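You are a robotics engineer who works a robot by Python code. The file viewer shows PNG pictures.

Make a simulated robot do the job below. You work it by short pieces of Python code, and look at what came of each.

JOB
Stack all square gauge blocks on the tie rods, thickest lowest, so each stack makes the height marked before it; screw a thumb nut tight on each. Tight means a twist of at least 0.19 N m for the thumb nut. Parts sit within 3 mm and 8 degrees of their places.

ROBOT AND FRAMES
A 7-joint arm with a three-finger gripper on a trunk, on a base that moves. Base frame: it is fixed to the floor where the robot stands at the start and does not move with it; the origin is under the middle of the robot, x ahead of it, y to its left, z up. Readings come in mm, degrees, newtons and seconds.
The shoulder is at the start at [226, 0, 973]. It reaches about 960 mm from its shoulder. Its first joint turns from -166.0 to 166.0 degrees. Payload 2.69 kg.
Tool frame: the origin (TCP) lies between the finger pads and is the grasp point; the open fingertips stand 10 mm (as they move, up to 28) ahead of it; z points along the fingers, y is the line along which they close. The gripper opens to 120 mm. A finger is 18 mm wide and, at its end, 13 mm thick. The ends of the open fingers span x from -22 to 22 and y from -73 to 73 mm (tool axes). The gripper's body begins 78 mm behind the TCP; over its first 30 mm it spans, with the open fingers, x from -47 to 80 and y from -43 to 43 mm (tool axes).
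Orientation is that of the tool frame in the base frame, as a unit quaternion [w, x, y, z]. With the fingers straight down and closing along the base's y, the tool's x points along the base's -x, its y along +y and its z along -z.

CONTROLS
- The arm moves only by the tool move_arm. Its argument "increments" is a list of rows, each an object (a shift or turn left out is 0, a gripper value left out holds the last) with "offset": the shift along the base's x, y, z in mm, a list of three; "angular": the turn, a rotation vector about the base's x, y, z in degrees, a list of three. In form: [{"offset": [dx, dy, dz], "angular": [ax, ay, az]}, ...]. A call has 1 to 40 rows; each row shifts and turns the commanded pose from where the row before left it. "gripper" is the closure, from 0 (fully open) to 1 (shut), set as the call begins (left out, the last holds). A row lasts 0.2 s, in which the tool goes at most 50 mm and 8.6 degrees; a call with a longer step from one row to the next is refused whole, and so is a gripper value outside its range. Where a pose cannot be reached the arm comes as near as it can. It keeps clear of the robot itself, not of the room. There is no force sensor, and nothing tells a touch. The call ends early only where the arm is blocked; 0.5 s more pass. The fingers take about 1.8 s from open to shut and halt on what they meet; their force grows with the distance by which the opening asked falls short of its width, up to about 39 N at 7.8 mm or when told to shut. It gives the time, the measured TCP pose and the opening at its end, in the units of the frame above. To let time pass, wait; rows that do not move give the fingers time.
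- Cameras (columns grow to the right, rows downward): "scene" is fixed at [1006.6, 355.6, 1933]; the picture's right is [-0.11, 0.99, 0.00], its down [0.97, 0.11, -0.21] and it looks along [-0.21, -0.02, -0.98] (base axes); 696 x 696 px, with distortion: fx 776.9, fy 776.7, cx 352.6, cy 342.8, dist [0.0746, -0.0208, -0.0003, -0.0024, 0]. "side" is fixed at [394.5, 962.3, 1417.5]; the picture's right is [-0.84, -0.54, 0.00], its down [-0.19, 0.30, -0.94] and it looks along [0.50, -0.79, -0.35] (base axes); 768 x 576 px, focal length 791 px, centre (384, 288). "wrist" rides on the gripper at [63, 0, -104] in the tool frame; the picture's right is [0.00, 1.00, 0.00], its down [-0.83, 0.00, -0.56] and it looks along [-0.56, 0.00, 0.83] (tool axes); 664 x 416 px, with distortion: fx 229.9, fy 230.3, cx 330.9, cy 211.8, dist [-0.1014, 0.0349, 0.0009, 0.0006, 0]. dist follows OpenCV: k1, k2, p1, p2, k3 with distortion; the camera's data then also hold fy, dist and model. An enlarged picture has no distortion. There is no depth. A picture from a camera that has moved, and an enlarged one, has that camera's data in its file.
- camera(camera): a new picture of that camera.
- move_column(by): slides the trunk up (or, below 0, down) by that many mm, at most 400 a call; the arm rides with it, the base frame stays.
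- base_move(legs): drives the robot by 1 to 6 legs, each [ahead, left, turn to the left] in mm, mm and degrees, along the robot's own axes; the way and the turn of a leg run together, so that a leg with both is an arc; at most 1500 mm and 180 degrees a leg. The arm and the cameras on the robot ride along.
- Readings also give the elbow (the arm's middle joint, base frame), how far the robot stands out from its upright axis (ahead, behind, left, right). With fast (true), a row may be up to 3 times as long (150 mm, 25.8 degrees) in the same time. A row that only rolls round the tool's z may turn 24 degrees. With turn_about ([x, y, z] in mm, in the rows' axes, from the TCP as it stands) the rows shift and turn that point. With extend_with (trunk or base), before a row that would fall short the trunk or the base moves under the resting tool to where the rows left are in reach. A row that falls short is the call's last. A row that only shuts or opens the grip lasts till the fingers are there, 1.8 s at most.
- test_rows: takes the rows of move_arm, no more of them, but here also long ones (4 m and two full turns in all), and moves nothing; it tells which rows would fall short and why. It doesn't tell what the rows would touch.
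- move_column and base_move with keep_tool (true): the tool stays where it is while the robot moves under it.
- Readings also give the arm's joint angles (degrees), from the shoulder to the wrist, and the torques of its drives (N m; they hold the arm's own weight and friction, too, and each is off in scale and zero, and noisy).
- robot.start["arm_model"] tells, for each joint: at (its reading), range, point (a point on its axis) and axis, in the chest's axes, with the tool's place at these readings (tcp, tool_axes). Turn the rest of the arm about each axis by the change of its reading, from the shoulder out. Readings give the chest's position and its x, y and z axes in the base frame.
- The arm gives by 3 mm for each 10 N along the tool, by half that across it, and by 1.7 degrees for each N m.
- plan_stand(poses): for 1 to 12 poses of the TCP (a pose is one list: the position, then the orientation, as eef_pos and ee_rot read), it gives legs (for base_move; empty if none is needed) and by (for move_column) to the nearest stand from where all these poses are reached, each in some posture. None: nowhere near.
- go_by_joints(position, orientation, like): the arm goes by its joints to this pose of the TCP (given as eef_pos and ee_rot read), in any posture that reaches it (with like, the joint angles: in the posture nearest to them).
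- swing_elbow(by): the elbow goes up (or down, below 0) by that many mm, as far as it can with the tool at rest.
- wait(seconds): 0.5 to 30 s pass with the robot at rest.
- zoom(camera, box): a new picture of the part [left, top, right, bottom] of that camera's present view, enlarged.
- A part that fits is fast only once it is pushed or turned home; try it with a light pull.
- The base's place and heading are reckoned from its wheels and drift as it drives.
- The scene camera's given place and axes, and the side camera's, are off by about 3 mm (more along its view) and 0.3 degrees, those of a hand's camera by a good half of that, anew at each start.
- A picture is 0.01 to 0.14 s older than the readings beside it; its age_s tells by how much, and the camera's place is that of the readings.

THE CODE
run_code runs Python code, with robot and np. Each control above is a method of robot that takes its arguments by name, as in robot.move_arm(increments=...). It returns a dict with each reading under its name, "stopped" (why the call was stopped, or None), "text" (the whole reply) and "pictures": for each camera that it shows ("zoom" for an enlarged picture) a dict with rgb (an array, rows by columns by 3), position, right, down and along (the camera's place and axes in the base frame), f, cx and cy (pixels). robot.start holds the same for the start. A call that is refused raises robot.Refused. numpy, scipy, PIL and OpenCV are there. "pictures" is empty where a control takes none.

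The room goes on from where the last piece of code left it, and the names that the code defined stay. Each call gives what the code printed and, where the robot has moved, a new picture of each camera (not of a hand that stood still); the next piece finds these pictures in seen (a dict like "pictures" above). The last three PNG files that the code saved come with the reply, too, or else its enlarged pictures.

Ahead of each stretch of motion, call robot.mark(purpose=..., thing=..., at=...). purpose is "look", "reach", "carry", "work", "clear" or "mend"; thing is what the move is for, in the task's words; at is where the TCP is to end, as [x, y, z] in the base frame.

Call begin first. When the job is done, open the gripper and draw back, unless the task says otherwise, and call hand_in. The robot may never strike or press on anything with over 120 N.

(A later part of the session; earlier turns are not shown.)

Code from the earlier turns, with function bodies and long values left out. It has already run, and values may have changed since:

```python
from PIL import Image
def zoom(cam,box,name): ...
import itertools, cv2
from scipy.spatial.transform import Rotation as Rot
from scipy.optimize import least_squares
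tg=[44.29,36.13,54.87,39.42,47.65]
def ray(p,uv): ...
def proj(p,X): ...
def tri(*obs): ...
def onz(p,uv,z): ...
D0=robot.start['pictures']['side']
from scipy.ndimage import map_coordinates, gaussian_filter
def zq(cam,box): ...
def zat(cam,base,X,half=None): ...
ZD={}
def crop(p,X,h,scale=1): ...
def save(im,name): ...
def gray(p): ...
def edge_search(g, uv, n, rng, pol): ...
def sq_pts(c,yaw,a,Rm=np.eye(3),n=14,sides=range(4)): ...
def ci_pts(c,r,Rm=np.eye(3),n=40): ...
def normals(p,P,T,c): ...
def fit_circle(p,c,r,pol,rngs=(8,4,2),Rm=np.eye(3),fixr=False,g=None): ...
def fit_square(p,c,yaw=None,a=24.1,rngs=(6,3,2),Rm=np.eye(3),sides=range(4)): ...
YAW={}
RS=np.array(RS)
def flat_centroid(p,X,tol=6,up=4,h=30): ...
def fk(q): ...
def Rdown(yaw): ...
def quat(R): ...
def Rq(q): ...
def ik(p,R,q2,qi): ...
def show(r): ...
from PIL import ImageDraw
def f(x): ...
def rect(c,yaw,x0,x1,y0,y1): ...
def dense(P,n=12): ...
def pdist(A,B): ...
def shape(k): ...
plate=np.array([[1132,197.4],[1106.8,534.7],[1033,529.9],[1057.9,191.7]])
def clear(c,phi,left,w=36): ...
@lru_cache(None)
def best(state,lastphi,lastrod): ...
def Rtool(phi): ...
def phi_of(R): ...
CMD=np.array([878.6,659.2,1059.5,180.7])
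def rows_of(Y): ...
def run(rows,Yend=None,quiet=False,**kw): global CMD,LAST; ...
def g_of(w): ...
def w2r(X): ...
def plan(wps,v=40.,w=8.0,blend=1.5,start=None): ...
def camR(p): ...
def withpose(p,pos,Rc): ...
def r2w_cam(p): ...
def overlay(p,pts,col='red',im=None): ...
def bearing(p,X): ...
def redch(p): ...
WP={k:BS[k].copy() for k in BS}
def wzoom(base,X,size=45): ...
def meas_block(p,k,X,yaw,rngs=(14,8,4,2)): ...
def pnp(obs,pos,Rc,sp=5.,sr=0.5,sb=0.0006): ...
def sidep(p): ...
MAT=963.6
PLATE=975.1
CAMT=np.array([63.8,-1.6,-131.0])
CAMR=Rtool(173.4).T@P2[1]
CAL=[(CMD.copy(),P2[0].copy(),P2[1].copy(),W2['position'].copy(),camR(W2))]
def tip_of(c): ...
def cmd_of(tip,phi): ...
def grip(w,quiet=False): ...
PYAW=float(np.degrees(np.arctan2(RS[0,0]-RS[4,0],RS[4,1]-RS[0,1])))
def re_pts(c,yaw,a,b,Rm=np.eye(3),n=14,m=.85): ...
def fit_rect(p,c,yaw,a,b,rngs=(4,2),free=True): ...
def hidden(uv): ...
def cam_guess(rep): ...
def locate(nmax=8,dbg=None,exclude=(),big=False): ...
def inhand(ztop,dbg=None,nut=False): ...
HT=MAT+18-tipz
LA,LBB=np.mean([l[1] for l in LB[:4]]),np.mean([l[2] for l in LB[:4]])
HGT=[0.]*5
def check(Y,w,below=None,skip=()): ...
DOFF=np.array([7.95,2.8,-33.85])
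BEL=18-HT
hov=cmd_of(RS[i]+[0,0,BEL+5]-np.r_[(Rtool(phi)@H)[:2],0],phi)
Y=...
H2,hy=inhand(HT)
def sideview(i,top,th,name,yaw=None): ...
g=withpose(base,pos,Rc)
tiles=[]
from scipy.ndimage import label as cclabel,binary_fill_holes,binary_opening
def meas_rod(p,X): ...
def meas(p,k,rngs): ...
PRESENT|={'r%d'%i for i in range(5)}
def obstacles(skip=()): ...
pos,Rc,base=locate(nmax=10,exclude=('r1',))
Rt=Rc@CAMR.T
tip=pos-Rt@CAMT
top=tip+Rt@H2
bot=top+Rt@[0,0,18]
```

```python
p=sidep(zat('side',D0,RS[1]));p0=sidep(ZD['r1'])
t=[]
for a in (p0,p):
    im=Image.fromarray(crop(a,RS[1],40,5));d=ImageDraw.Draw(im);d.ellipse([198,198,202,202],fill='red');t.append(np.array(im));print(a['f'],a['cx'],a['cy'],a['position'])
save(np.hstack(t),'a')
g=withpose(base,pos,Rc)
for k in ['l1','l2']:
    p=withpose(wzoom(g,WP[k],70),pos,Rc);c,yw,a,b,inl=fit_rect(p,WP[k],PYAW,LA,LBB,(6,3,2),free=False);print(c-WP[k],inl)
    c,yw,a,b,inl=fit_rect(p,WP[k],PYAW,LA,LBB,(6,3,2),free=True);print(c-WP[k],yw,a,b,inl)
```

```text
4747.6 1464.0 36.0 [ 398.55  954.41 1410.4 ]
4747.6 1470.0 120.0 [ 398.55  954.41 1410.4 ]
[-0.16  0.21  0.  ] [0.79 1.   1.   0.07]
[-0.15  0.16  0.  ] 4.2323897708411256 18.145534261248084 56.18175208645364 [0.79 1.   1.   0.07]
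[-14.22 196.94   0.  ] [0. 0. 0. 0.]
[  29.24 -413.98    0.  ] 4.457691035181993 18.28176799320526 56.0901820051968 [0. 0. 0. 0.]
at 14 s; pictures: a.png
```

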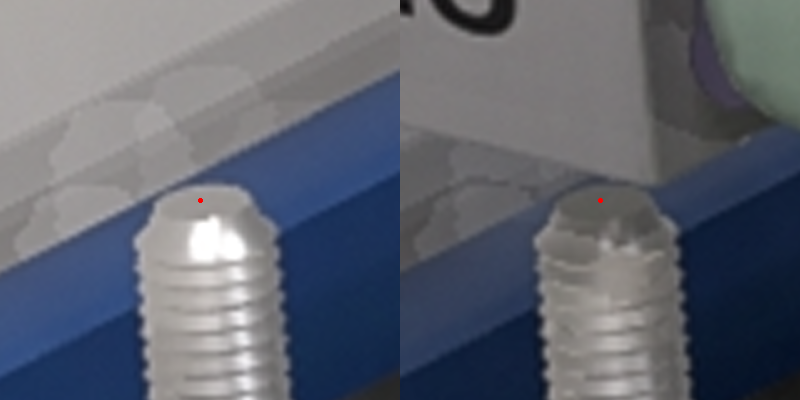

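```python
def fit_rect(p,c,yaw,a,b,rngs=(4,2),free=True):
    c=np.array(c,float);g=gray(p);H_,W_=g.shape
    for rng in rngs:
        P,T=re_pts(c,yaw,a,b);uv,n=normals(p,P,T,c);q,w=edge_search(g,uv,n,rng,1)
        ok=(uv[:,0]>rng)&(uv[:,0]<W_-rng)&(uv[:,1]>rng)&(uv[:,1]<H_-rng)&(w>.35*np.percentile(w,75))
        f=lambda x:np.r_[((proj(p,re_pts(c+[x[0],x[1],0],yaw+x[2],a+x[3],b+x[4])[0])-q)*n).sum(1)*ok,x[2:]*(0.01 if free else 30),x[:2]*.2]
        s=least_squares(f,np.zeros(5),loss='soft_l1',f_scale=.3);c=c+[s.x[0],s.x[1],0];yaw+=s.x[2];a+=s.x[3];b+=s.x[4]
    inl=(ok&(np.abs(s.fun[:len(ok)])<1.5)).reshape(4,-1).mean(1)
    return c,yaw,a,b,inl
def held_offset(i,Hh,th,nmax=8,**kw):
    pos,Rc,base=locate(nmax=nmax,exclude=('r%d'%i,),**kw)
    Rt=Rc@CAMR.T;tip=pos-Rt@CAMT;top=tip+Rt@Hh;bot=top+Rt@[0,0,th]
    print('hole bottom - rod tip',bot-RS[i]);return bot-RS[i],top
r=run(rows_of(plan([CMD+[.55,1.8,-4.5,0]],v=5,blend=1)))
d,top=held_offset(1,H2,18)
save(sideview(1,top,18,None)[60:400,120:480],'b')
```

```text
t 14.6 cmd [1087.95  295.54 1060.85   94.11] meas-cmd [ 2.25 -0.44  0.55] dphi 0.18 tilt [ 0.09 -0.24] w 24.3  
   q [59.2, 114.8, -84.3, 62.8, -70.1, 105.7, -86.0] tq [0.92, 21.0, 8.07, -3.14, -0.05, -0.1, -0.12] el [744.0, 276.1, 1186.5] ch [445.7, 537.7, 1032.7]
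loc: tip-cmd [  7.71   2.   -32.54] rot [-0.1  -0.39  0.17] | cam-rep [ 4.61  2.87 -5.85] [ 0.04 -0.14  0.07] {'r2': 0.7, 'l1': 0.8, 'l2': 0.2, 10.09: 2.0, 9.07: 0.3, 30: 1.5, 15.8: 0.1}
hole bottom - rod tip [0.4  1.04 1.81]
at 15 s; pictures: scene, wrist, side, b.png
```

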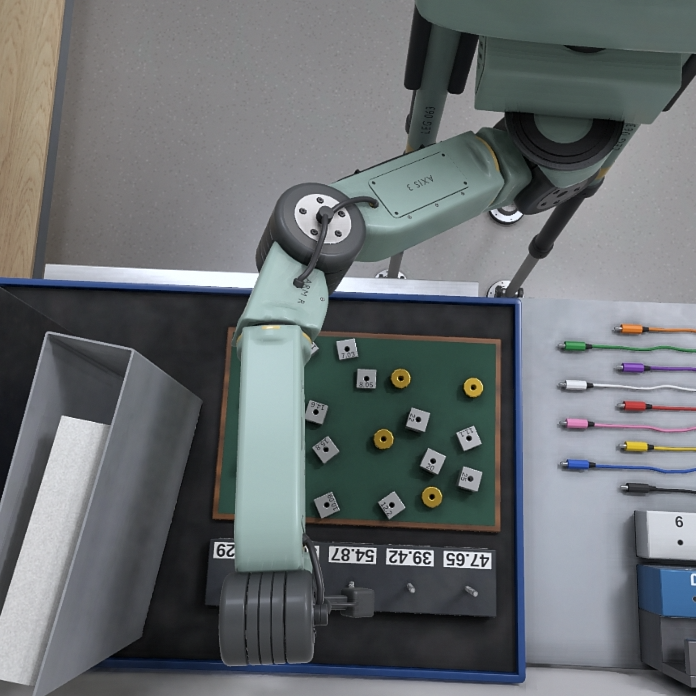

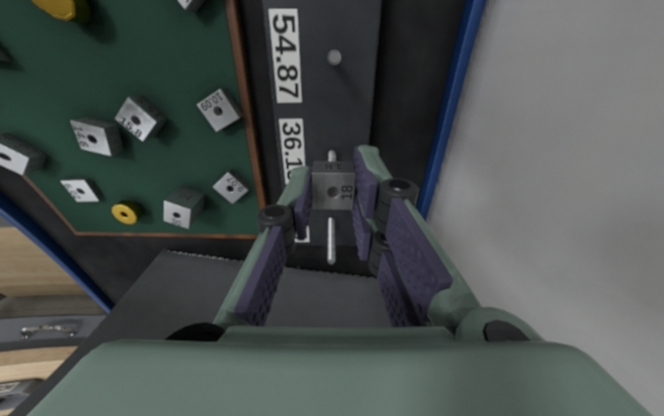

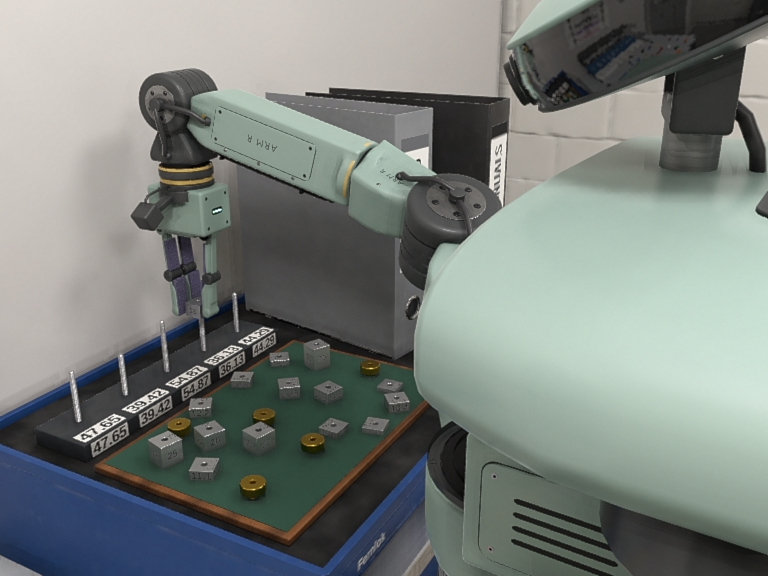

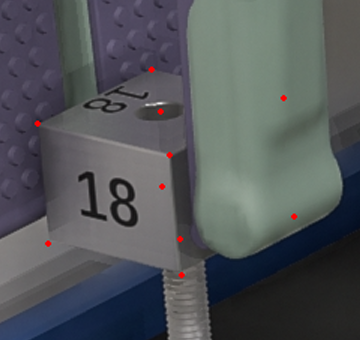

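```python
r=run(rows_of(plan([CMD+[-.2,-.5,-1.5,0],CMD+[-.2,-.5,-9,0]],v=3,blend=1)))
H3,hy=inhand(HT)
d,top=held_offset(1,H3,18)
save(sideview(1,top,18,None)[100:440,120:480],'b')
```

```text
t 15.8 cmd [1087.75  295.04 1051.85   94.11] meas-cmd [1.35 0.06 1.05] dphi 0.18 tilt [ 0.34 -0.31] w 24.3  
   q [59.8, 114.2, -84.5, 64.2, -70.4, 104.7, -85.5] tq [-0.12, 19.84, 7.95, -1.73, 0.39, 0.02, -0.11] el [742.2, 277.0, 1183.1] ch [445.6, 537.5, 1032.7]
held sq [-0.32  0.14 14.73] yaw -0.27 a 24.05 e 0.21 hole [-0.25  0.13 14.73] 3.70 0.24
loc: tip-cmd [  7.92   1.6  -32.85] rot [-0.29 -0.3   0.14] | cam-rep [ 4.16  3.63 -7.26] [ 0.11 -0.01 -0.03] {'r2': 0.2, 'r0': 0.6, 'l2': 0.3, 10.09: 1.9, 9.07: 0.7, 30: 1.3, 15.8: 1.0, 14.6: 0.8}
hole bottom - rod tip [ 0.36  0.29 -7.49]
at 16 s; pictures: scene, wrist, side, b.png
```

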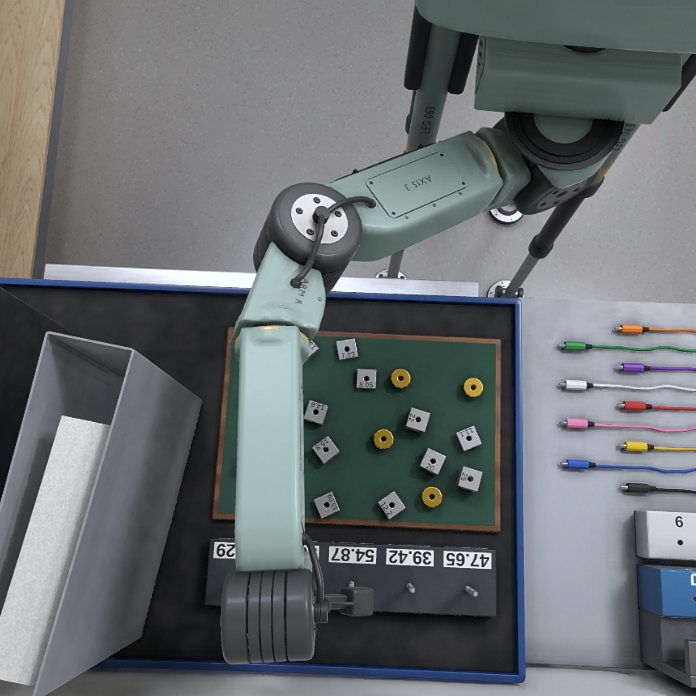

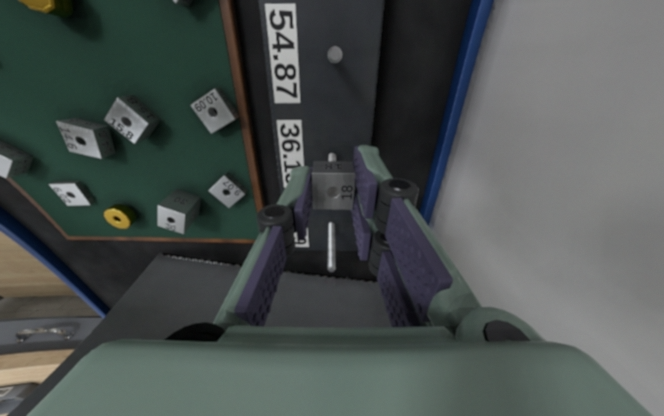

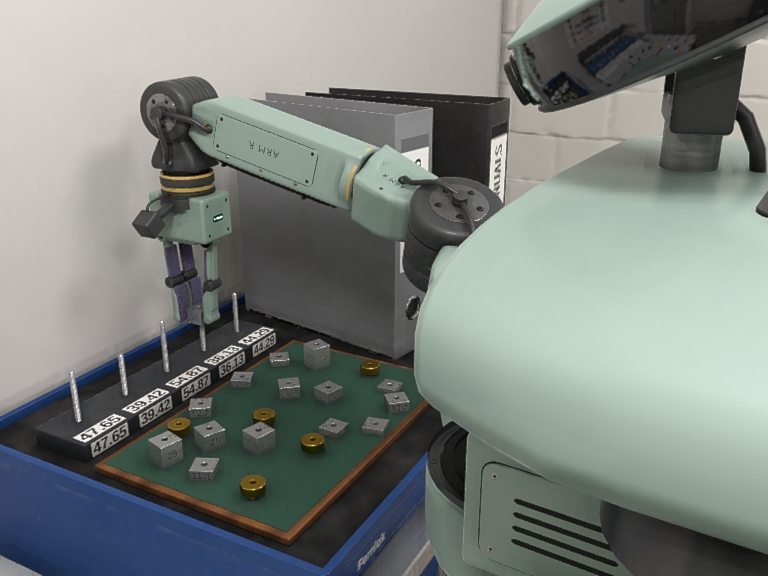

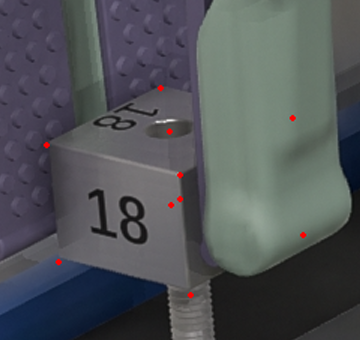

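```python
r=run(rows_of(plan([CMD+[0,0,-34,0],np.r_[CMD+[0,0,-40.6,0],5]],v=14,blend=1.2)))
H3,hy=inhand(HT)
def stackview(i,name=None,z=None,half=45):
    X=np.r_[RS[i][:2],PLATE+(28 if z is None else z)];p=sidep(zat('side',D0,X));im=crop(p,X,int(half*4.6),1)
    if name: save(im,name)
    return im
im1=stackview(1)
assert not r['stopped'] and np.linalg.norm(H3-H2)<1
robot.mark(purpose='clear',thing='gauge block 18',at=[float(a) for a in CMD[:3]+[0,0,55]])
grip(34,quiet=True);HGT[1]=18
def go_hover(k,phi,i,above,tipz):
    """from a rod up and over to a point above part k"""
    goal=cmd_of([WP[k][0],WP[k][1],tipz],phi)
    zc=RS[i][2]+10-DOFF[2]
    wps=[np.r_[CMD[:2],zc,CMD[3],30]]
    return goal,wps
goal=cmd_of([WP[25][0],WP[25][1],MAT+25+8],169.4)
zc=RS[1][2]+10-DOFF[2]
Y=plan([np.r_[CMD[:2],zc+4,CMD[3],30],np.r_[CMD[0]-45,CMD[1]+25,zc+4,CMD[3]+8],np.r_[goal[:2],goal[2]+22,goal[3]],np.r_[goal,16]],v=42)
print(len(Y),check(Y,34,skip=()),check(Y[5:],34))
robot.mark(purpose='reach',thing='gauge block 25',at=[float(a) for a in goal[:3]-[0,0,28]])
r=run(rows_of(Y))
pos,Rc,base=locate(nmax=7)
save(np.hstack([im1,stackview(1)]),'a')
```

```text
t 17.1 cmd [1087.75  295.04 1011.25   94.11] meas-cmd [0.75 0.06 0.45] dphi 0.18 tilt [ 0.25 -0.07] w 24.3  
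   q [61.8, 111.2, -85.5, 69.1, -71.5, 101.3, -83.6] tq [-0.47, 19.78, 8.46, -1.7, 0.51, -0.19, -0.11] el [735.6, 261.7, 1165.3] ch [445.6, 537.5, 1032.7]
held sq [-0.39  0.13 14.73] yaw -0.14 a 24.00 e 0.42 hole [-0.47  0.17 14.73] 3.62 0.39
16 (2.3, 'plate', 0) (9.4, 25, 9)
t 21.4 cmd [ 947.33  488.79 1030.45  169.4 ] meas-cmd [ 0.67 -0.29 -0.25] dphi -0.31 tilt [0.13 0.1 ] w 33.6  
   q [68.0, 108.9, -66.3, 110.4, -63.3, 103.9, -118.6] tq [0.78, 13.63, 8.52, -3.34, 0.08, -0.13, -0.09] el [703.6, 241.5, 1164.2] ch [443.7, 539.1, 1033.9]
loc: tip-cmd [  8.06   2.18 -32.03] rot [ 0.15 -0.15 -0.3 ] | cam-rep [ 6.46  2.32 -7.33] [-0.12  0.08 -0.01] {11.1: 0.7, 20: 1.0, 22: 0.2, 12.2: 1.4, 'n3': 1.4, 15.8: 0.7, 10.09: 0.8}
at 21 s; pictures: scene, wrist, side, a.png
```

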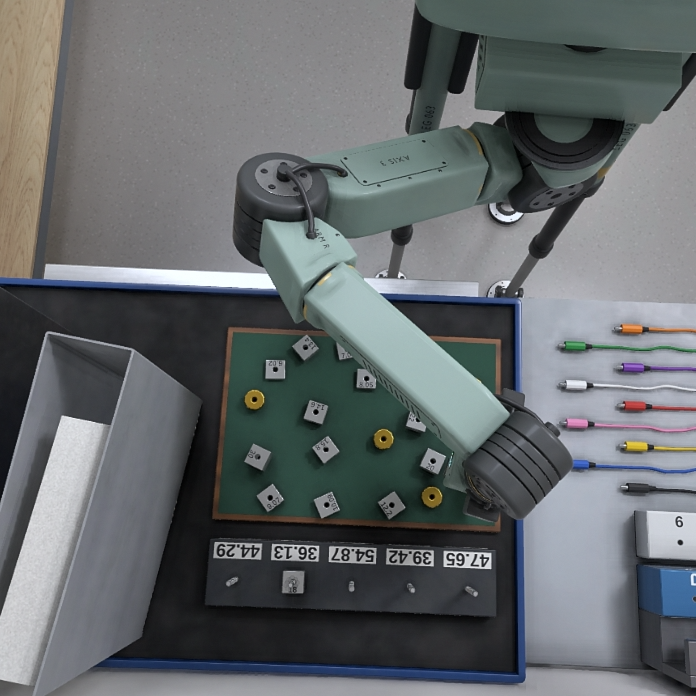

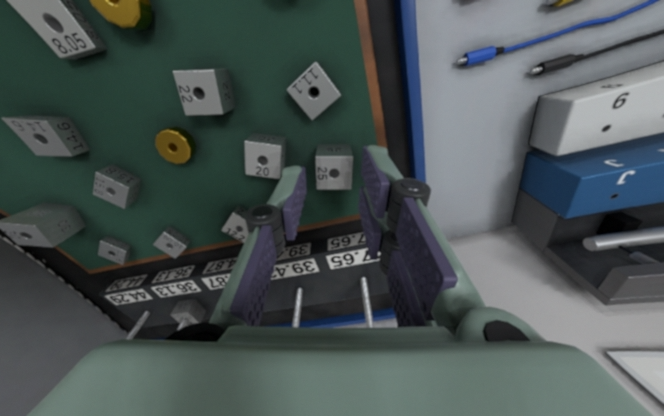

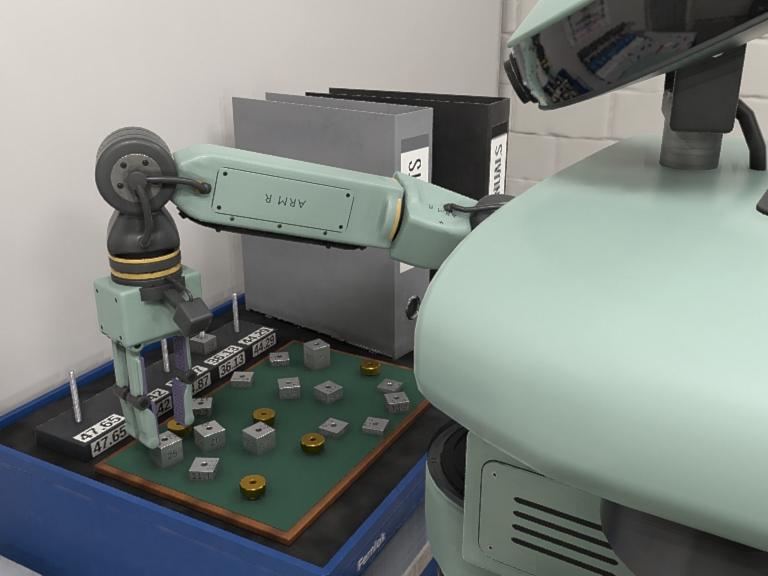

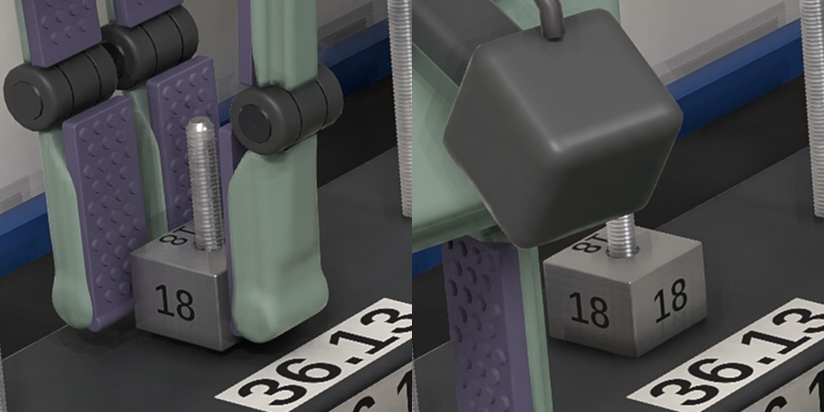

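```python
ST={}
def tip_now(pos,Rc):
    Rt=Rc@CAMR.T;return pos-Rt@CAMT,Rt
def fl(a): return [float(x) for x in a[:3]]
DROD={94:np.array([7.8,1.8,-32.7]),4:np.array([7.8,1.8,-32.7])}
def pick(k,phi,loc,gap=None,w=19.5):
    gap=gap or (3.5 if k>=14 else 2.5 if k>=10 else 2.0 if k>=8 else 1.5)
    tip,Rt=tip_now(*loc[:2]);d=np.r_[WP[k][:2],MAT+gap]-tip;dphi=(phi-phi_of(Rt)+180)%360-180
    assert np.linalg.norm(d[:2])<4 and abs(dphi)<2,(d,dphi)
    goal=CMD+np.r_[d,0]
    robot.mark(purpose='reach',thing='gauge block %g'%k,at=fl(goal))
    r=run(rows_of(plan([np.r_[goal[:2],CMD[2]-6,goal[3]],np.r_[goal[:2],goal[2]+4,goal[3]],np.r_[goal,6]],v=14,blend=1.2)),quiet=True);assert not r['stopped']
    r=grip(w,quiet=True);PRESENT.discard(k)
    pos,Rc,base=locate(nmax=7);tip,Rt=tip_now(pos,Rc);ht=MAT+k-tip[2]
    Hh,hy=inhand(ht);print('picked',k,'w',r['grip_width'],'gap %.2f'%(tip[2]-MAT))
    assert 22<r['grip_width']<26 and np.linalg.norm(Hh[:2])<2.5
    ST.update(k=k,ht=ht,H=Hh,hy=hy)
def carry(i,pl,go=True):
    k=ST['k'];bel=k-ST['ht'];phi=PYAW+pl-4-ST['hy']*0
    hov=np.r_[RS[i]+[0,0,bel+4]-np.r_[(Rtool(phi)@ST['H'])[:2],0]-DROD[pl],phi]
    u=CMD[:2]-hov[:2];u/=np.linalg.norm(u);u=u+[-1,0];u/=np.linalg.norm(u)
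    for up in (0,8,16,24,32):
        lift=max(34+up,0)
        Y=plan([np.r_[CMD[:2],CMD[2]+lift,CMD[3],25],np.r_[hov[:2]+42*u,hov[2]+14+up*.5,phi+np.clip(CMD[3]-phi,-7,7)],np.r_[hov[:2],hov[2]+14+up*.5,phi,30],np.r_[hov,10]],v=42)
        c1=check(Y[2:],24,bel,skip=('r%d'%i,));c0=check(Y[:3],24,bel,skip=('r%d'%i,'plate'))
        if c1[0]>9 : break
    print('carry',k,len(Y),c0,c1,check(Y,24,bel))
    assert c1[0]>7 and c0[0]>3
    t=robot.test_rows(increments=rows_of(Y))['text'];assert t.startswith('every row'),t
    robot.mark(purpose='carry',thing='gauge block %g onto the %.2f tie rod'%(k,tg[i]),at=fl(hov-[0,0,RS[i][2]+4-PLATE-HGT[i],0]))
    r=run(rows_of(Y));assert not r['stopped']
    Hh,hy=inhand(ST['ht']);print('slip',Hh-ST['H']);ST['H']=Hh
    d,top=held_offset(i,Hh,k,nmax=10);ST.update(i=i,d=d,top=top,pl=pl)
    return d
pick(25,169.4,(pos,Rc),gap=4)
d=carry(4,94)
save(sideview(4,ST['top'],25,None)[40:380,120:480],'b')
```

```text
loc: tip-cmd [  8.26   2.77 -33.05] rot [ 0.04 -0.18  0.16] | cam-rep [ 6.32  2.55 -6.52] [-0.11 -0.04  0.06] {11.1: 0.9, 20: 0.7, 22: 0.5, 'n3': 3.1, 12.2: 1.5, 15.8: 1.2, 10.09: 1.0}
held sq [ 0.02  0.16 22.02] yaw -0.05 a 23.81 e 0.21 hole [-0.02  0.08 22.02] 3.50 0.23
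picked 25 w 24.0 gap 2.98
carry 25 16 (9.9, 20, 1) (13.6, 20, 0) (2.9, 'r4', 14)
t 27.0 cmd [1072.85  497.69 1074.43   94.11] meas-cmd [1.65 1.21 1.07] dphi 0.02 tilt [ 0.08 -0.08] w 24.0  
   q [50.0, 117.5, -78.8, 79.3, -64.3, 104.7, -58.0] tq [1.38, 17.68, 8.94, -3.39, -0.01, -0.23, -0.21] el [777.3, 322.6, 1208.0] ch [446.5, 537.4, 1031.5]
held sq [ 0.02 -0.06 22.02] yaw 0.02 a 23.71 e 0.38 hole [ 0.01  0.07 22.02] 3.49 0.36
slip [0.02 0.01 0.  ]
loc: tip-cmd [  7.84   2.89 -31.86] rot [ 0.07 -0.23 -0.09] | cam-rep [ 5.09  3.36 -6.89] [ 0.06 -0.04  0.03] {'r3': 1.7, 'l4': 0.4, 'n4': 1.0, 'l2': 0.3, 20: 0.5, 11.1: 0.1, 'n3': 0.4, 'l1': 0.8, 22: 1.3}
hole bottom - rod tip [0.07 1.12 4.84]
at 27 s; pictures: scene, wrist, side, b.png
```

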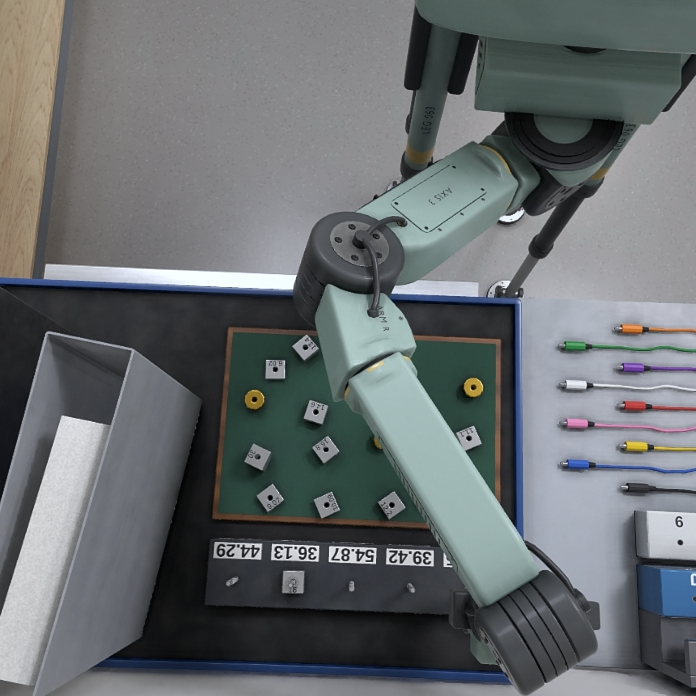

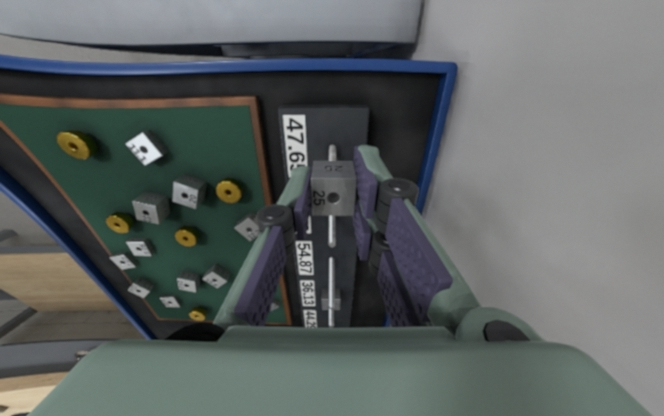

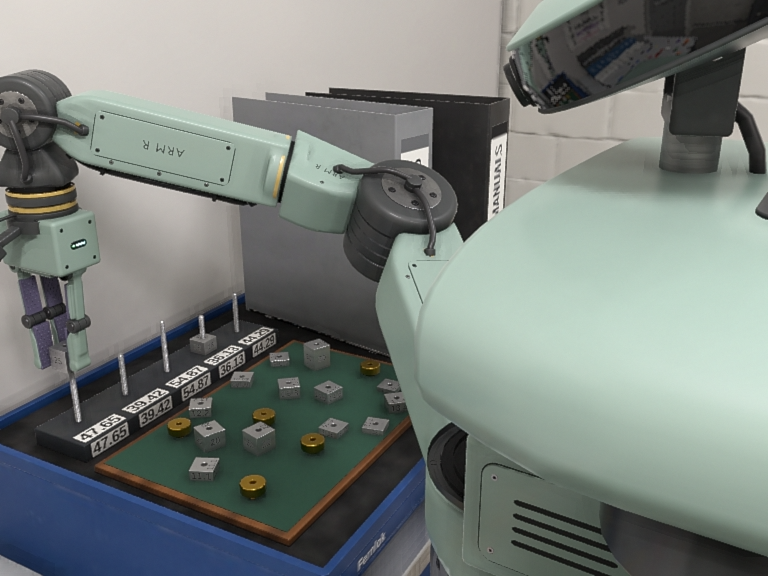

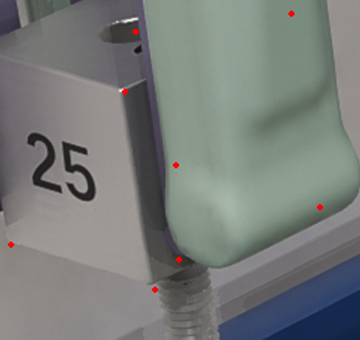

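```python
def insert(gain=.85):
    k,i,d=ST['k'],ST['i'],ST['d'];assert np.linalg.norm(d[:2])<3 and 1.5<d[2]<8,d
    c=CMD+np.r_[-gain*d[:2],0,0];dep=min(6.5,k*.6+2.5)
    r=run(rows_of(plan([np.r_[c-[0,0,d[2]-2.2,0],2.5],np.r_[c-[0,0,d[2]+dep,0],3.5]],blend=1)),quiet=True)
    Hh,hy=inhand(ST['ht']);d2,top=held_offset(i,Hh,k,nmax=8)
    assert not r['stopped'] and np.linalg.norm(Hh-ST['H'])<.7 and d2[2]<-dep+1.5,('jam?',Hh-ST['H'],d2)
    rest=RS[i][2]+d2[2]-(PLATE+HGT[i])+.7
    r=run(rows_of(plan(([np.r_[CMD-[0,0,rest-5,0],14]] if rest>8 else [])+[np.r_[CMD-[0,0,rest,0],4.5]],blend=1.2)),quiet=True)
    Hh,hy=inhand(ST['ht']);ST['im']=stackview(i)
    assert not r['stopped'] and np.linalg.norm(Hh-ST['H'])<1.0,('jam?',Hh-ST['H'])
    robot.mark(purpose='clear',thing='gauge block %g'%k,at=fl(np.r_[CMD[:2],RS[i][2]+12-DOFF[2]]))
    grip(34,quiet=True);HGT[i]+=k
DOFF=np.array([8.1,2.6,-33.1])
def hover(k,phi,w=34):
    i=ST['i'];zt=WP[k][2]
    goal=cmd_of([WP[k][0],WP[k][1],zt+8],phi);zc=RS[i][2]+12-DOFF[2]
    u=goal[:2]-CMD[:2];u/=np.linalg.norm(u);u=u+[-1,0];u/=np.linalg.norm(u)
    for up in (0,8,16,24,32):
        Y=plan([np.r_[CMD[:2],zc+up*.5,CMD[3],30],np.r_[CMD[:2]+42*u,zc+up*.5,CMD[3]+np.clip(phi-CMD[3],-7,7)],np.r_[goal[:2],max(goal[2]+16,MAT+38-DOFF[2])+up,phi],np.r_[goal,16]],v=42)
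        n0=int(np.argmax(np.linalg.norm(Y[:,:2]-Y[0,:2],axis=1)>2))
        c1=check(Y[n0:-2],w);c2=check(Y[-3:],w)
        if c1[0]>9: break
    print('hover',k,len(Y),c1,c2);assert c1[0]>7 and c2[0]>3.5
    t=robot.test_rows(increments=rows_of(Y))['text'];assert t.startswith('every row'),t
    robot.mark(purpose='reach',thing=('thumb nut' if isinstance(k,str) else 'gauge block %g'%k),at=fl(np.r_[goal[:2],MAT+3-DOFF[2]]))
    r=run(rows_of(Y));assert not r['stopped']
    return locate(nmax=8)
insert()
loc=hover(11.1,118.6)
save(np.hstack([ST['im'],stackview(4)]),'a')
```

```text
held sq [ 0.12  0.11 22.02] yaw -0.04 a 23.96 e 0.31 hole [-0.01  0.08 22.02] 3.51 0.24
loc: tip-cmd [  7.63   2.2  -33.24] rot [ 0.04 -0.23 -0.04] | cam-rep [ 6.47  3.18 -5.83] [ 0.11 -0.12  0.08] {'r3': 0.5, 'l4': 0.4, 'n4': 0.6, 'l2': 0.3, 20: 0.2, 'n3': 0.5}
hole bottom - rod tip [-0.2  -0.54 -7.87]
held sq [ 0.1   0.09 22.02] yaw -0.01 a 23.96 e 0.30 hole [-0.14  0.13 22.02] 3.71 0.28
hover 11.1 11 (9.3, 'r4', 0) (9.4, 11.1, 1)
t 33.0 cmd [ 897.76  485.35 1015.8   118.6 ] meas-cmd [0.84 0.35 0.7 ] dphi 0.06 tilt [ 0.04 -0.16] w 33.6  
   q [75.1, 108.7, -63.7, 120.3, -60.2, 101.5, -65.3] tq [0.33, 12.96, 7.41, -4.04, -0.1, -0.19, -0.09] el [666.4, 223.3, 1161.8] ch [446.4, 537.4, 1031.5]
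loc: tip-cmd [  7.84   2.31 -32.99] rot [-0.01 -0.13  0.  ] | cam-rep [ 6.85  3.04 -7.18] [-0.1   0.15 -0.06] {'n2': 0.3, 20: 0.5, 'n1': 0.9, 'l4': 0.4, 8.05: 0.4, 15.8: 0.2, 7.03: 0.3}
at 33 s; pictures: scene, wrist, side, a.png
```

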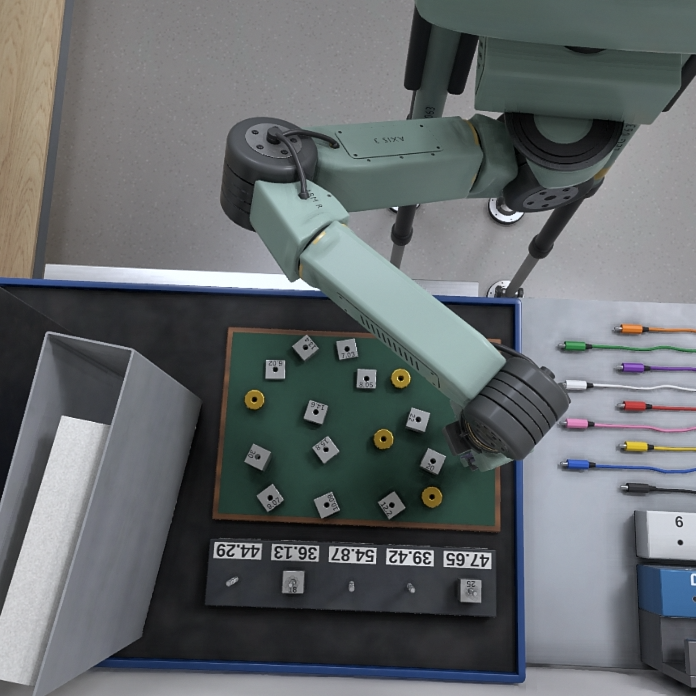

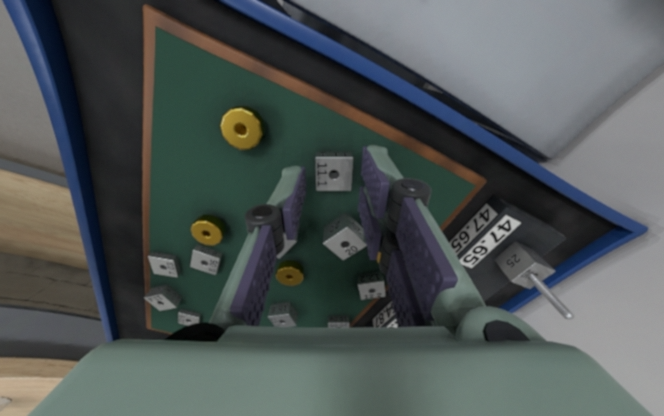

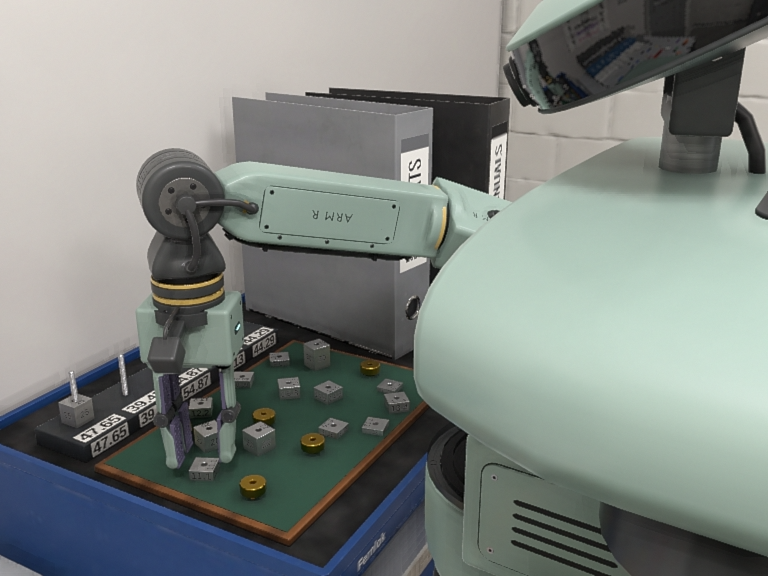

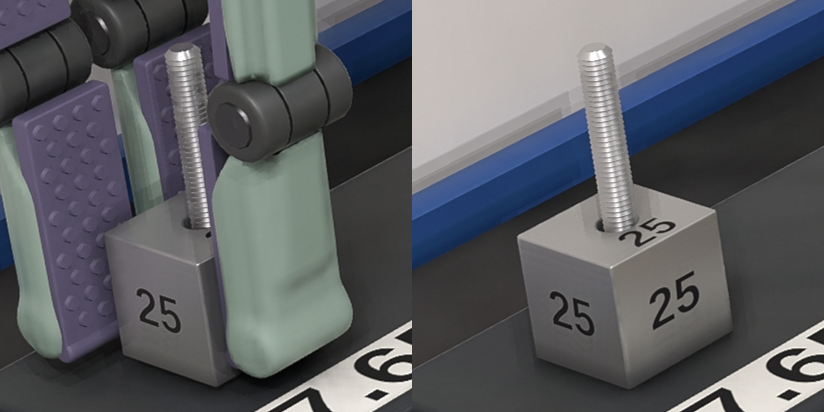

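```python
DROD[94]=np.array([7.8,2.0,-32.5])
pick(11.1,118.6,loc)
d=carry(1,94)
insert(.65)
loc=hover(22,169.1)
save(np.hstack([ST['im'],stackview(1)]),'a')
```

```text
loc: tip-cmd [  8.11   2.59 -32.34] rot [ 0.13 -0.01 -0.06] | cam-rep [ 6.11  3.3  -7.22] [ 0.06  0.21 -0.  ] {'n2': 0.6, 20: 1.1, 'n1': 0.4, 'n3': 2.1, 'l4': 0.7, 8.05: 0.8, 7.03: 0.6}
held sq [-0.75  0.16  7.94] yaw -0.12 a 23.95 e 0.16 hole [-0.8   0.11  7.94] 3.55 0.30
picked 11.1 w 24.3 gap 3.16
carry 11.1 13 (12.4, 20, 1) (13.5, 20, 0) (3.4, 'r1', 11)
t 37.9 cmd [1087.47  294.88 1062.89   94.11] meas-cmd [ 0.83 -0.48  0.91] dphi 0.10 tilt [ 0.25 -0.23] w 24.3  
   q [58.7, 111.3, -78.1, 62.7, -75.8, 109.5, -85.0] tq [1.18, 20.76, 7.91, -1.77, -0.02, -0.16, -0.1] el [751.0, 278.3, 1170.2] ch [446.5, 537.5, 1031.5]
held sq [-0.67  0.08  7.94] yaw 0.29 a 24.07 e 0.30 hole [-0.73 -0.    7.94] 3.53 0.38
slip [0.08 0.11 0.  ]
loc: tip-cmd [  6.87   1.86 -32.33] rot [-0.18 -0.35  0.14] | cam-rep [ 5.5   2.97 -6.99] [0.02 0.06 0.05] {'r2': 2.7, 'r0': 0.3, 'l1': 1.1, 'l2': 0.3, 10.09: 1.6, 9.07: 0.6, 30: 1.2, 15.8: 0.1, 14.6: 0.4, 'n0': 1.0}
hole bottom - rod tip [-0.8  -0.07  4.17]
held sq [-0.67  0.08  7.94] yaw 0.32 a 24.06 e 0.34 hole [-0.76  0.25  7.94] 3.59 0.41
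loc: tip-cmd [  7.03   1.64 -32.23] rot [-0.09 -0.3   0.13] | cam-rep [ 5.49  3.38 -7.15] [ 0.08 -0.04 -0.11] {'r2': 1.3, 'r0': 0.3, 'l1': 0.8, 'l2': 0.7, 10.09: 1.9, 9.07: 0.5, 30: 0.9, 15.8: 1.1}
hole bottom - rod tip [-0.38 -0.29 -6.4 ]
held sq [-0.71  0.06  7.94] yaw 0.36 a 24.05 e 0.41 hole [-0.6  -0.17  7.94] 3.48 0.44
hover 22 16 (15.1, 'r1', 0) (9.4, 22, 1)
t 44.4 cmd [ 883.3   420.61 1026.7   169.1 ] meas-cmd [ 1.9  -1.11  0.6 ] dphi 0.23 tilt [ 0.21 -0.25] w 33.5  
   q [85.4, 109.5, -63.1, 118.9, -59.5, 102.4, -127.0] tq [1.09, 11.75, 7.68, -4.23, -0.01, -0.16, -0.1] el [610.2, 208.3, 1170.9] ch [444.8, 537.7, 1032.9]
loc: tip-cmd [  8.46   1.59 -33.34] rot [-0.33  0.03  0.01] | cam-rep [ 6.75  3.52 -6.07] [-0.13  0.04 -0.09] {'n1': 0.5, 'n2': 0.5, 8.05: 0.6, 12.2: 0.7, 7.03: 0.2, 15.8: 1.0, 14.6: 1.0, 13.4: 0.9}
at 44 s; pictures: scene, wrist, side, a.png
```

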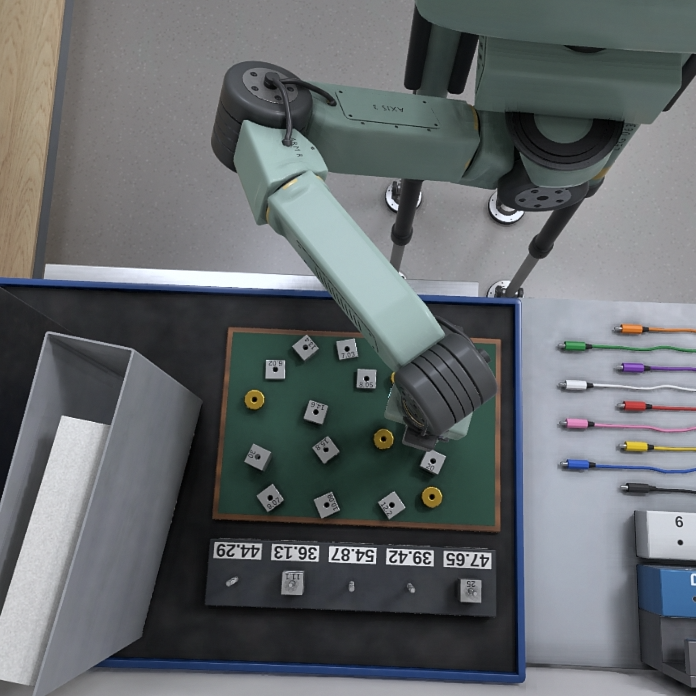

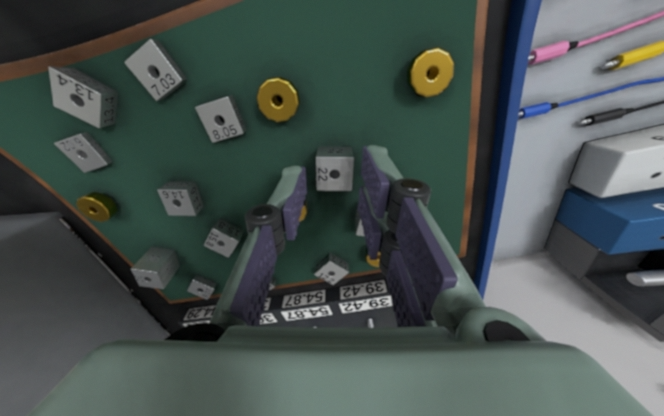

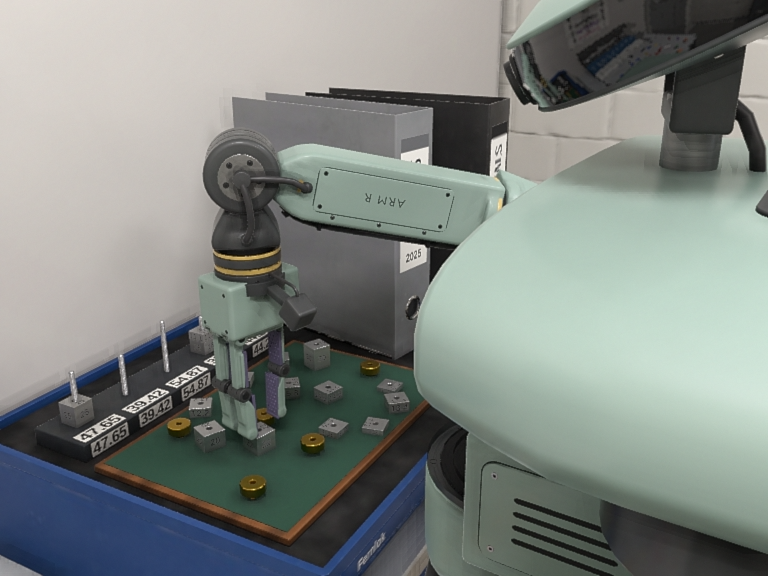

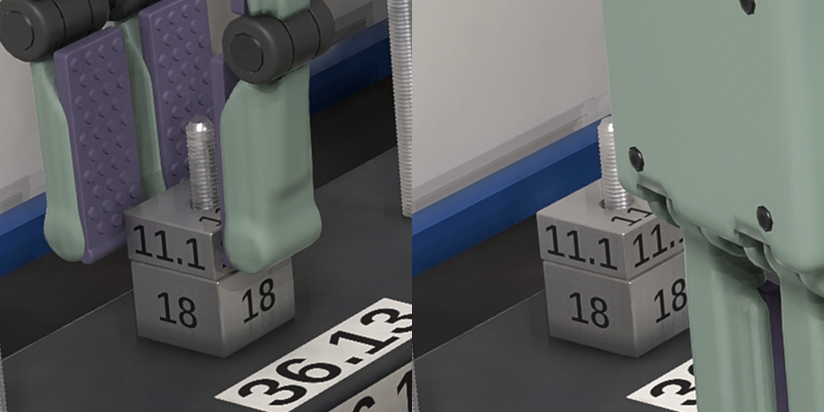

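```python
DROD[94]=np.array([7.3,1.7,-32.3])
pick(22,169.1,loc)
d=carry(0,94)
save(sideview(0,ST['top'],22,None)[60:400,120:480],'b')
```

```text
loc: tip-cmd [  8.95   1.9  -33.52] rot [-0.31  0.13  0.  ] | cam-rep [ 6.51  2.51 -7.11] [-0.19  0.01 -0.03] {'n1': 0.6, 'n2': 0.4, 8.05: 0.2, 7.03: 0.8, 12.2: 0.6, 15.8: 0.6, 14.6: 0.5}
held sq [ 0.27  0.22 18.68] yaw -0.30 a 23.87 e 0.26 hole [ 0.26  0.2  18.68] 3.50 0.25
picked 22 w 23.9 gap 3.32
carry 22 16 (6.4, 20, 1) (11.5, 20, 0) (3.2, 'r0', 14)
t 49.9 cmd [1092.99  226.29 1071.01   94.11] meas-cmd [1.01 0.91 1.49] dphi -0.14 tilt [0.16 0.01] w 23.9  
   q [56.2, 114.2, -86.7, 47.3, -73.7, 108.3, -98.8] tq [0.78, 22.84, 6.32, -2.14, -0.03, -0.1, -0.17] el [757.5, 287.8, 1181.5] ch [444.3, 538.4, 1034.6]
held sq [ 0.37  0.19 18.68] yaw -0.15 a 23.97 e 0.20 hole [ 0.28  0.2  18.68] 3.49 0.31
slip [ 0.02 -0.    0.  ]
loc: tip-cmd [  7.54   2.37 -32.79] rot [-0.18 -0.14 -0.14] | cam-rep [ 5.19  3.62 -7.7 ] [-0.16  0.07  0.04] {'r1': 1.2, 'l0': 0.4, 'l1': 0.4, 9.07: 1.9, 'n0': 0.5, 6.02: 0.6}
hole bottom - rod tip [0.25 0.69 3.51]
at 50 s; pictures: scene, wrist, side, b.png
```

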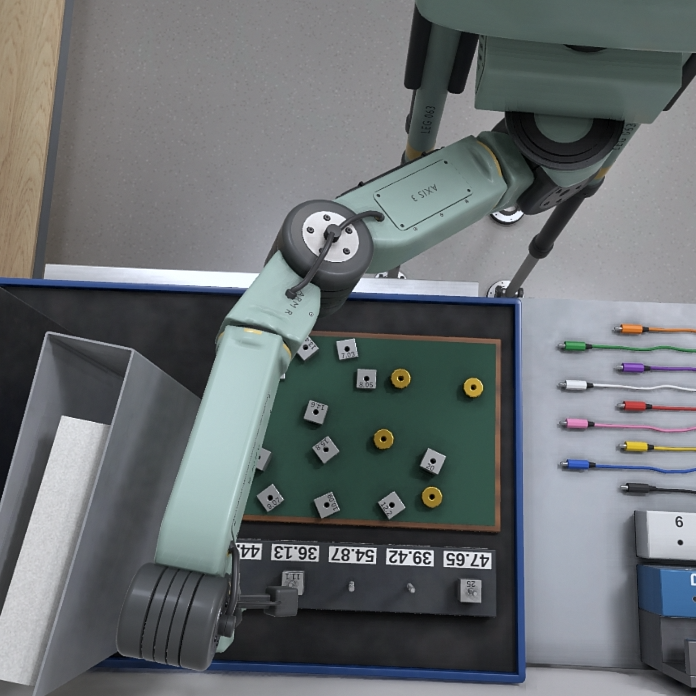

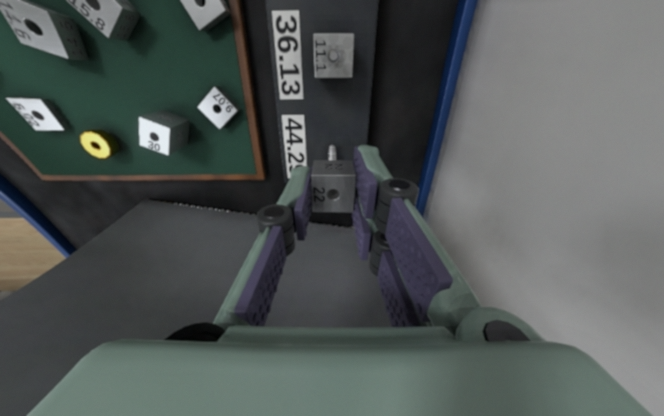

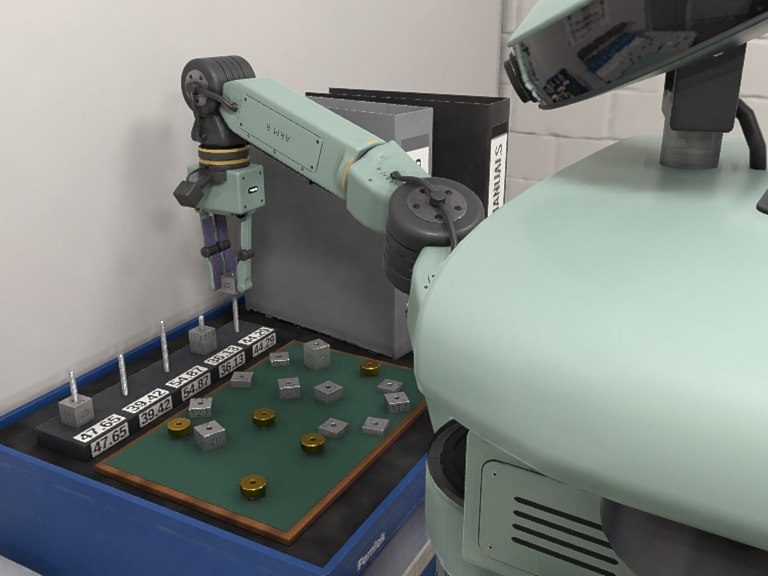

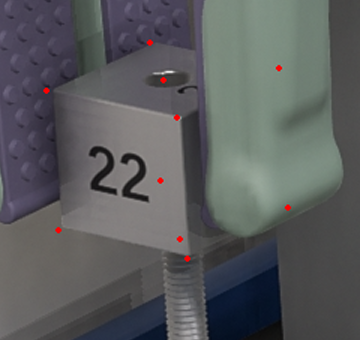

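```python
insert(.55);ims=[ST['im']]
loc=hover(12.2,130.6)
pick(12.2,130.6,loc)
d=carry(0,94)
insert(.6);ims.append(ST['im'])
loc=hover(10.09,30.5)
save(np.hstack(ims+[stackview(0)]),'a')
```

```text
held sq [ 0.37  0.19 18.68] yaw -0.17 a 23.97 e 0.25 hole [ 0.28  0.2  18.68] 3.49 0.40
loc: tip-cmd [  6.89   1.98 -33.15] rot [-0.19 -0.17 -0.03] | cam-rep [ 4.81  3.86 -8.29] [-0.11  0.02  0.06] {'r1': 1.0, 'l0': 0.2, 'l1': 0.5, 9.07: 1.8, 30: 1.1, 'n0': 1.6}
hole bottom - rod tip [-0.54 -0.09 -6.86]
held sq [ 0.27  0.19 18.68] yaw -0.02 a 23.94 e 0.28 hole [ 0.09  0.27 18.68] 3.78 0.22
hover 12.2 12 (11.0, 'r0', 0) (9.4, 12.2, 1)
t 55.6 cmd [ 988.15  398.92 1016.9   130.6 ] meas-cmd [2.95 0.58 0.9 ] dphi -0.04 tilt [0. 0.] w 33.5  
   q [72.9, 111.6, -74.6, 100.2, -65.6, 100.3, -97.4] tq [1.29, 14.92, 8.77, -3.62, -0.04, -0.17, -0.13] el [677.8, 233.9, 1172.3] ch [445.1, 538.7, 1032.6]
loc: tip-cmd [  8.36   2.42 -32.98] rot [ 0.03 -0.01 -0.11] | cam-rep [ 5.02  2.96 -6.77] [-0.09 -0.07 -0.01] {20: 1.4, 'n4': 0.7, 'n3': 0.9, 'r3': 1.5, 'l4': 1.7, 15.8: 1.0, 'r4': 0.6, 'l1': 1.3}
loc: tip-cmd [  7.48   2.24 -33.38] rot [ 0.09 -0.03 -0.18] | cam-rep [ 6.19  2.45 -6.55] [-0.17  0.06 -0.07] {20: 2.3, 'n4': 1.1, 'n3': 1.1, 'r3': 1.2, 'l4': 1.3, 15.8: 0.8, 'l1': 1.3}
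held sq [-0.15  0.17 10.1 ] yaw -0.09 a 23.87 e 0.26 hole [-0.16  0.13 10.1 ] 3.55 0.48
picked 12.2 w 24.3 gap 2.10
carry 12.2 11 (10.8, 'n4', 1) (22.3, 'plate', 0) (3.2, 'r0', 9)
t 59.8 cmd [1092.89  226.7  1069.79   94.11] meas-cmd [1.81 0.2  0.01] dphi -0.14 tilt [-0.32 -0.17] w 24.3  
   q [55.8, 114.1, -86.7, 46.8, -74.2, 108.7, -99.0] tq [1.29, 23.01, 6.31, -2.1, 0.03, -0.12, -0.19] el [762.4, 292.1, 1182.0] ch [445.2, 538.7, 1032.6]
held sq [-0.09  0.22 10.1 ] yaw 0.02 a 23.98 e 0.31 hole [-0.12 -0.02 10.1 ] 3.43 0.28
slip [0.05 0.15 0.  ]
loc: tip-cmd [  7.78   1.72 -33.1 ] rot [-0.26  0.15 -0.19] | cam-rep [ 6.04  4.07 -7.39] [-0.17  0.05 -0.07] {'r1': 0.9, 'l0': 0.2, 'l1': 0.3, 9.07: 2.3, 'n0': 0.4, 6.02: 0.3}
hole bottom - rod tip [0.62 0.06 3.21]
held sq [-0.08  0.21 10.1 ] yaw -0.07 a 23.97 e 0.30 hole [-0.15  0.1  10.1 ] 3.47 0.34
loc: tip-cmd [  7.36   2.25 -33.07] rot [-0.26  0.1  -0.11] | cam-rep [ 5.44  3.65 -7.57] [-0.08  0.07 -0.06] {'r1': 0.8, 'l0': 0.3, 'l1': 0.3, 9.07: 2.4, 'n0': 1.0}
hole bottom - rod tip [-0.28  0.51 -6.47]
held sq [-0.09  0.19 10.1 ] yaw 0.00 a 23.97 e 0.29 hole [-0.34  0.19 10.1 ] 3.73 0.18
hover 10.09 14 (14.2, 'r0', 0) (9.4, 10.09, 1)
t 65.9 cmd [ 996.56  321.38 1014.79   30.5 ] meas-cmd [ 1.44 -1.58  0.11] dphi 0.24 tilt [ 0.28 -0.16] w 33.6  
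   q [77.5, 113.9, -79.8, 93.0, -65.6, 98.0, -10.6] tq [1.15, 16.14, 9.04, -4.03, -0.04, -0.07, -0.18] el [652.0, 228.5, 1186.5] ch [445.1, 538.6, 1032.9]
loc: tip-cmd [  7.     0.72 -34.13] rot [-0.05 -0.32  0.1 ] | cam-rep [ 6.24  3.98 -7.77] [ 0.19 -0.18 -0.07] {'r1': 1.2, 'l2': 1.0, 'l1': 0.8, 15.8: 0.9, 'n3': 1.2, 'l0': 1.0, 'n4': 1.0, 14.6: 1.0}
at 66 s; pictures: scene, wrist, side, a.png
```

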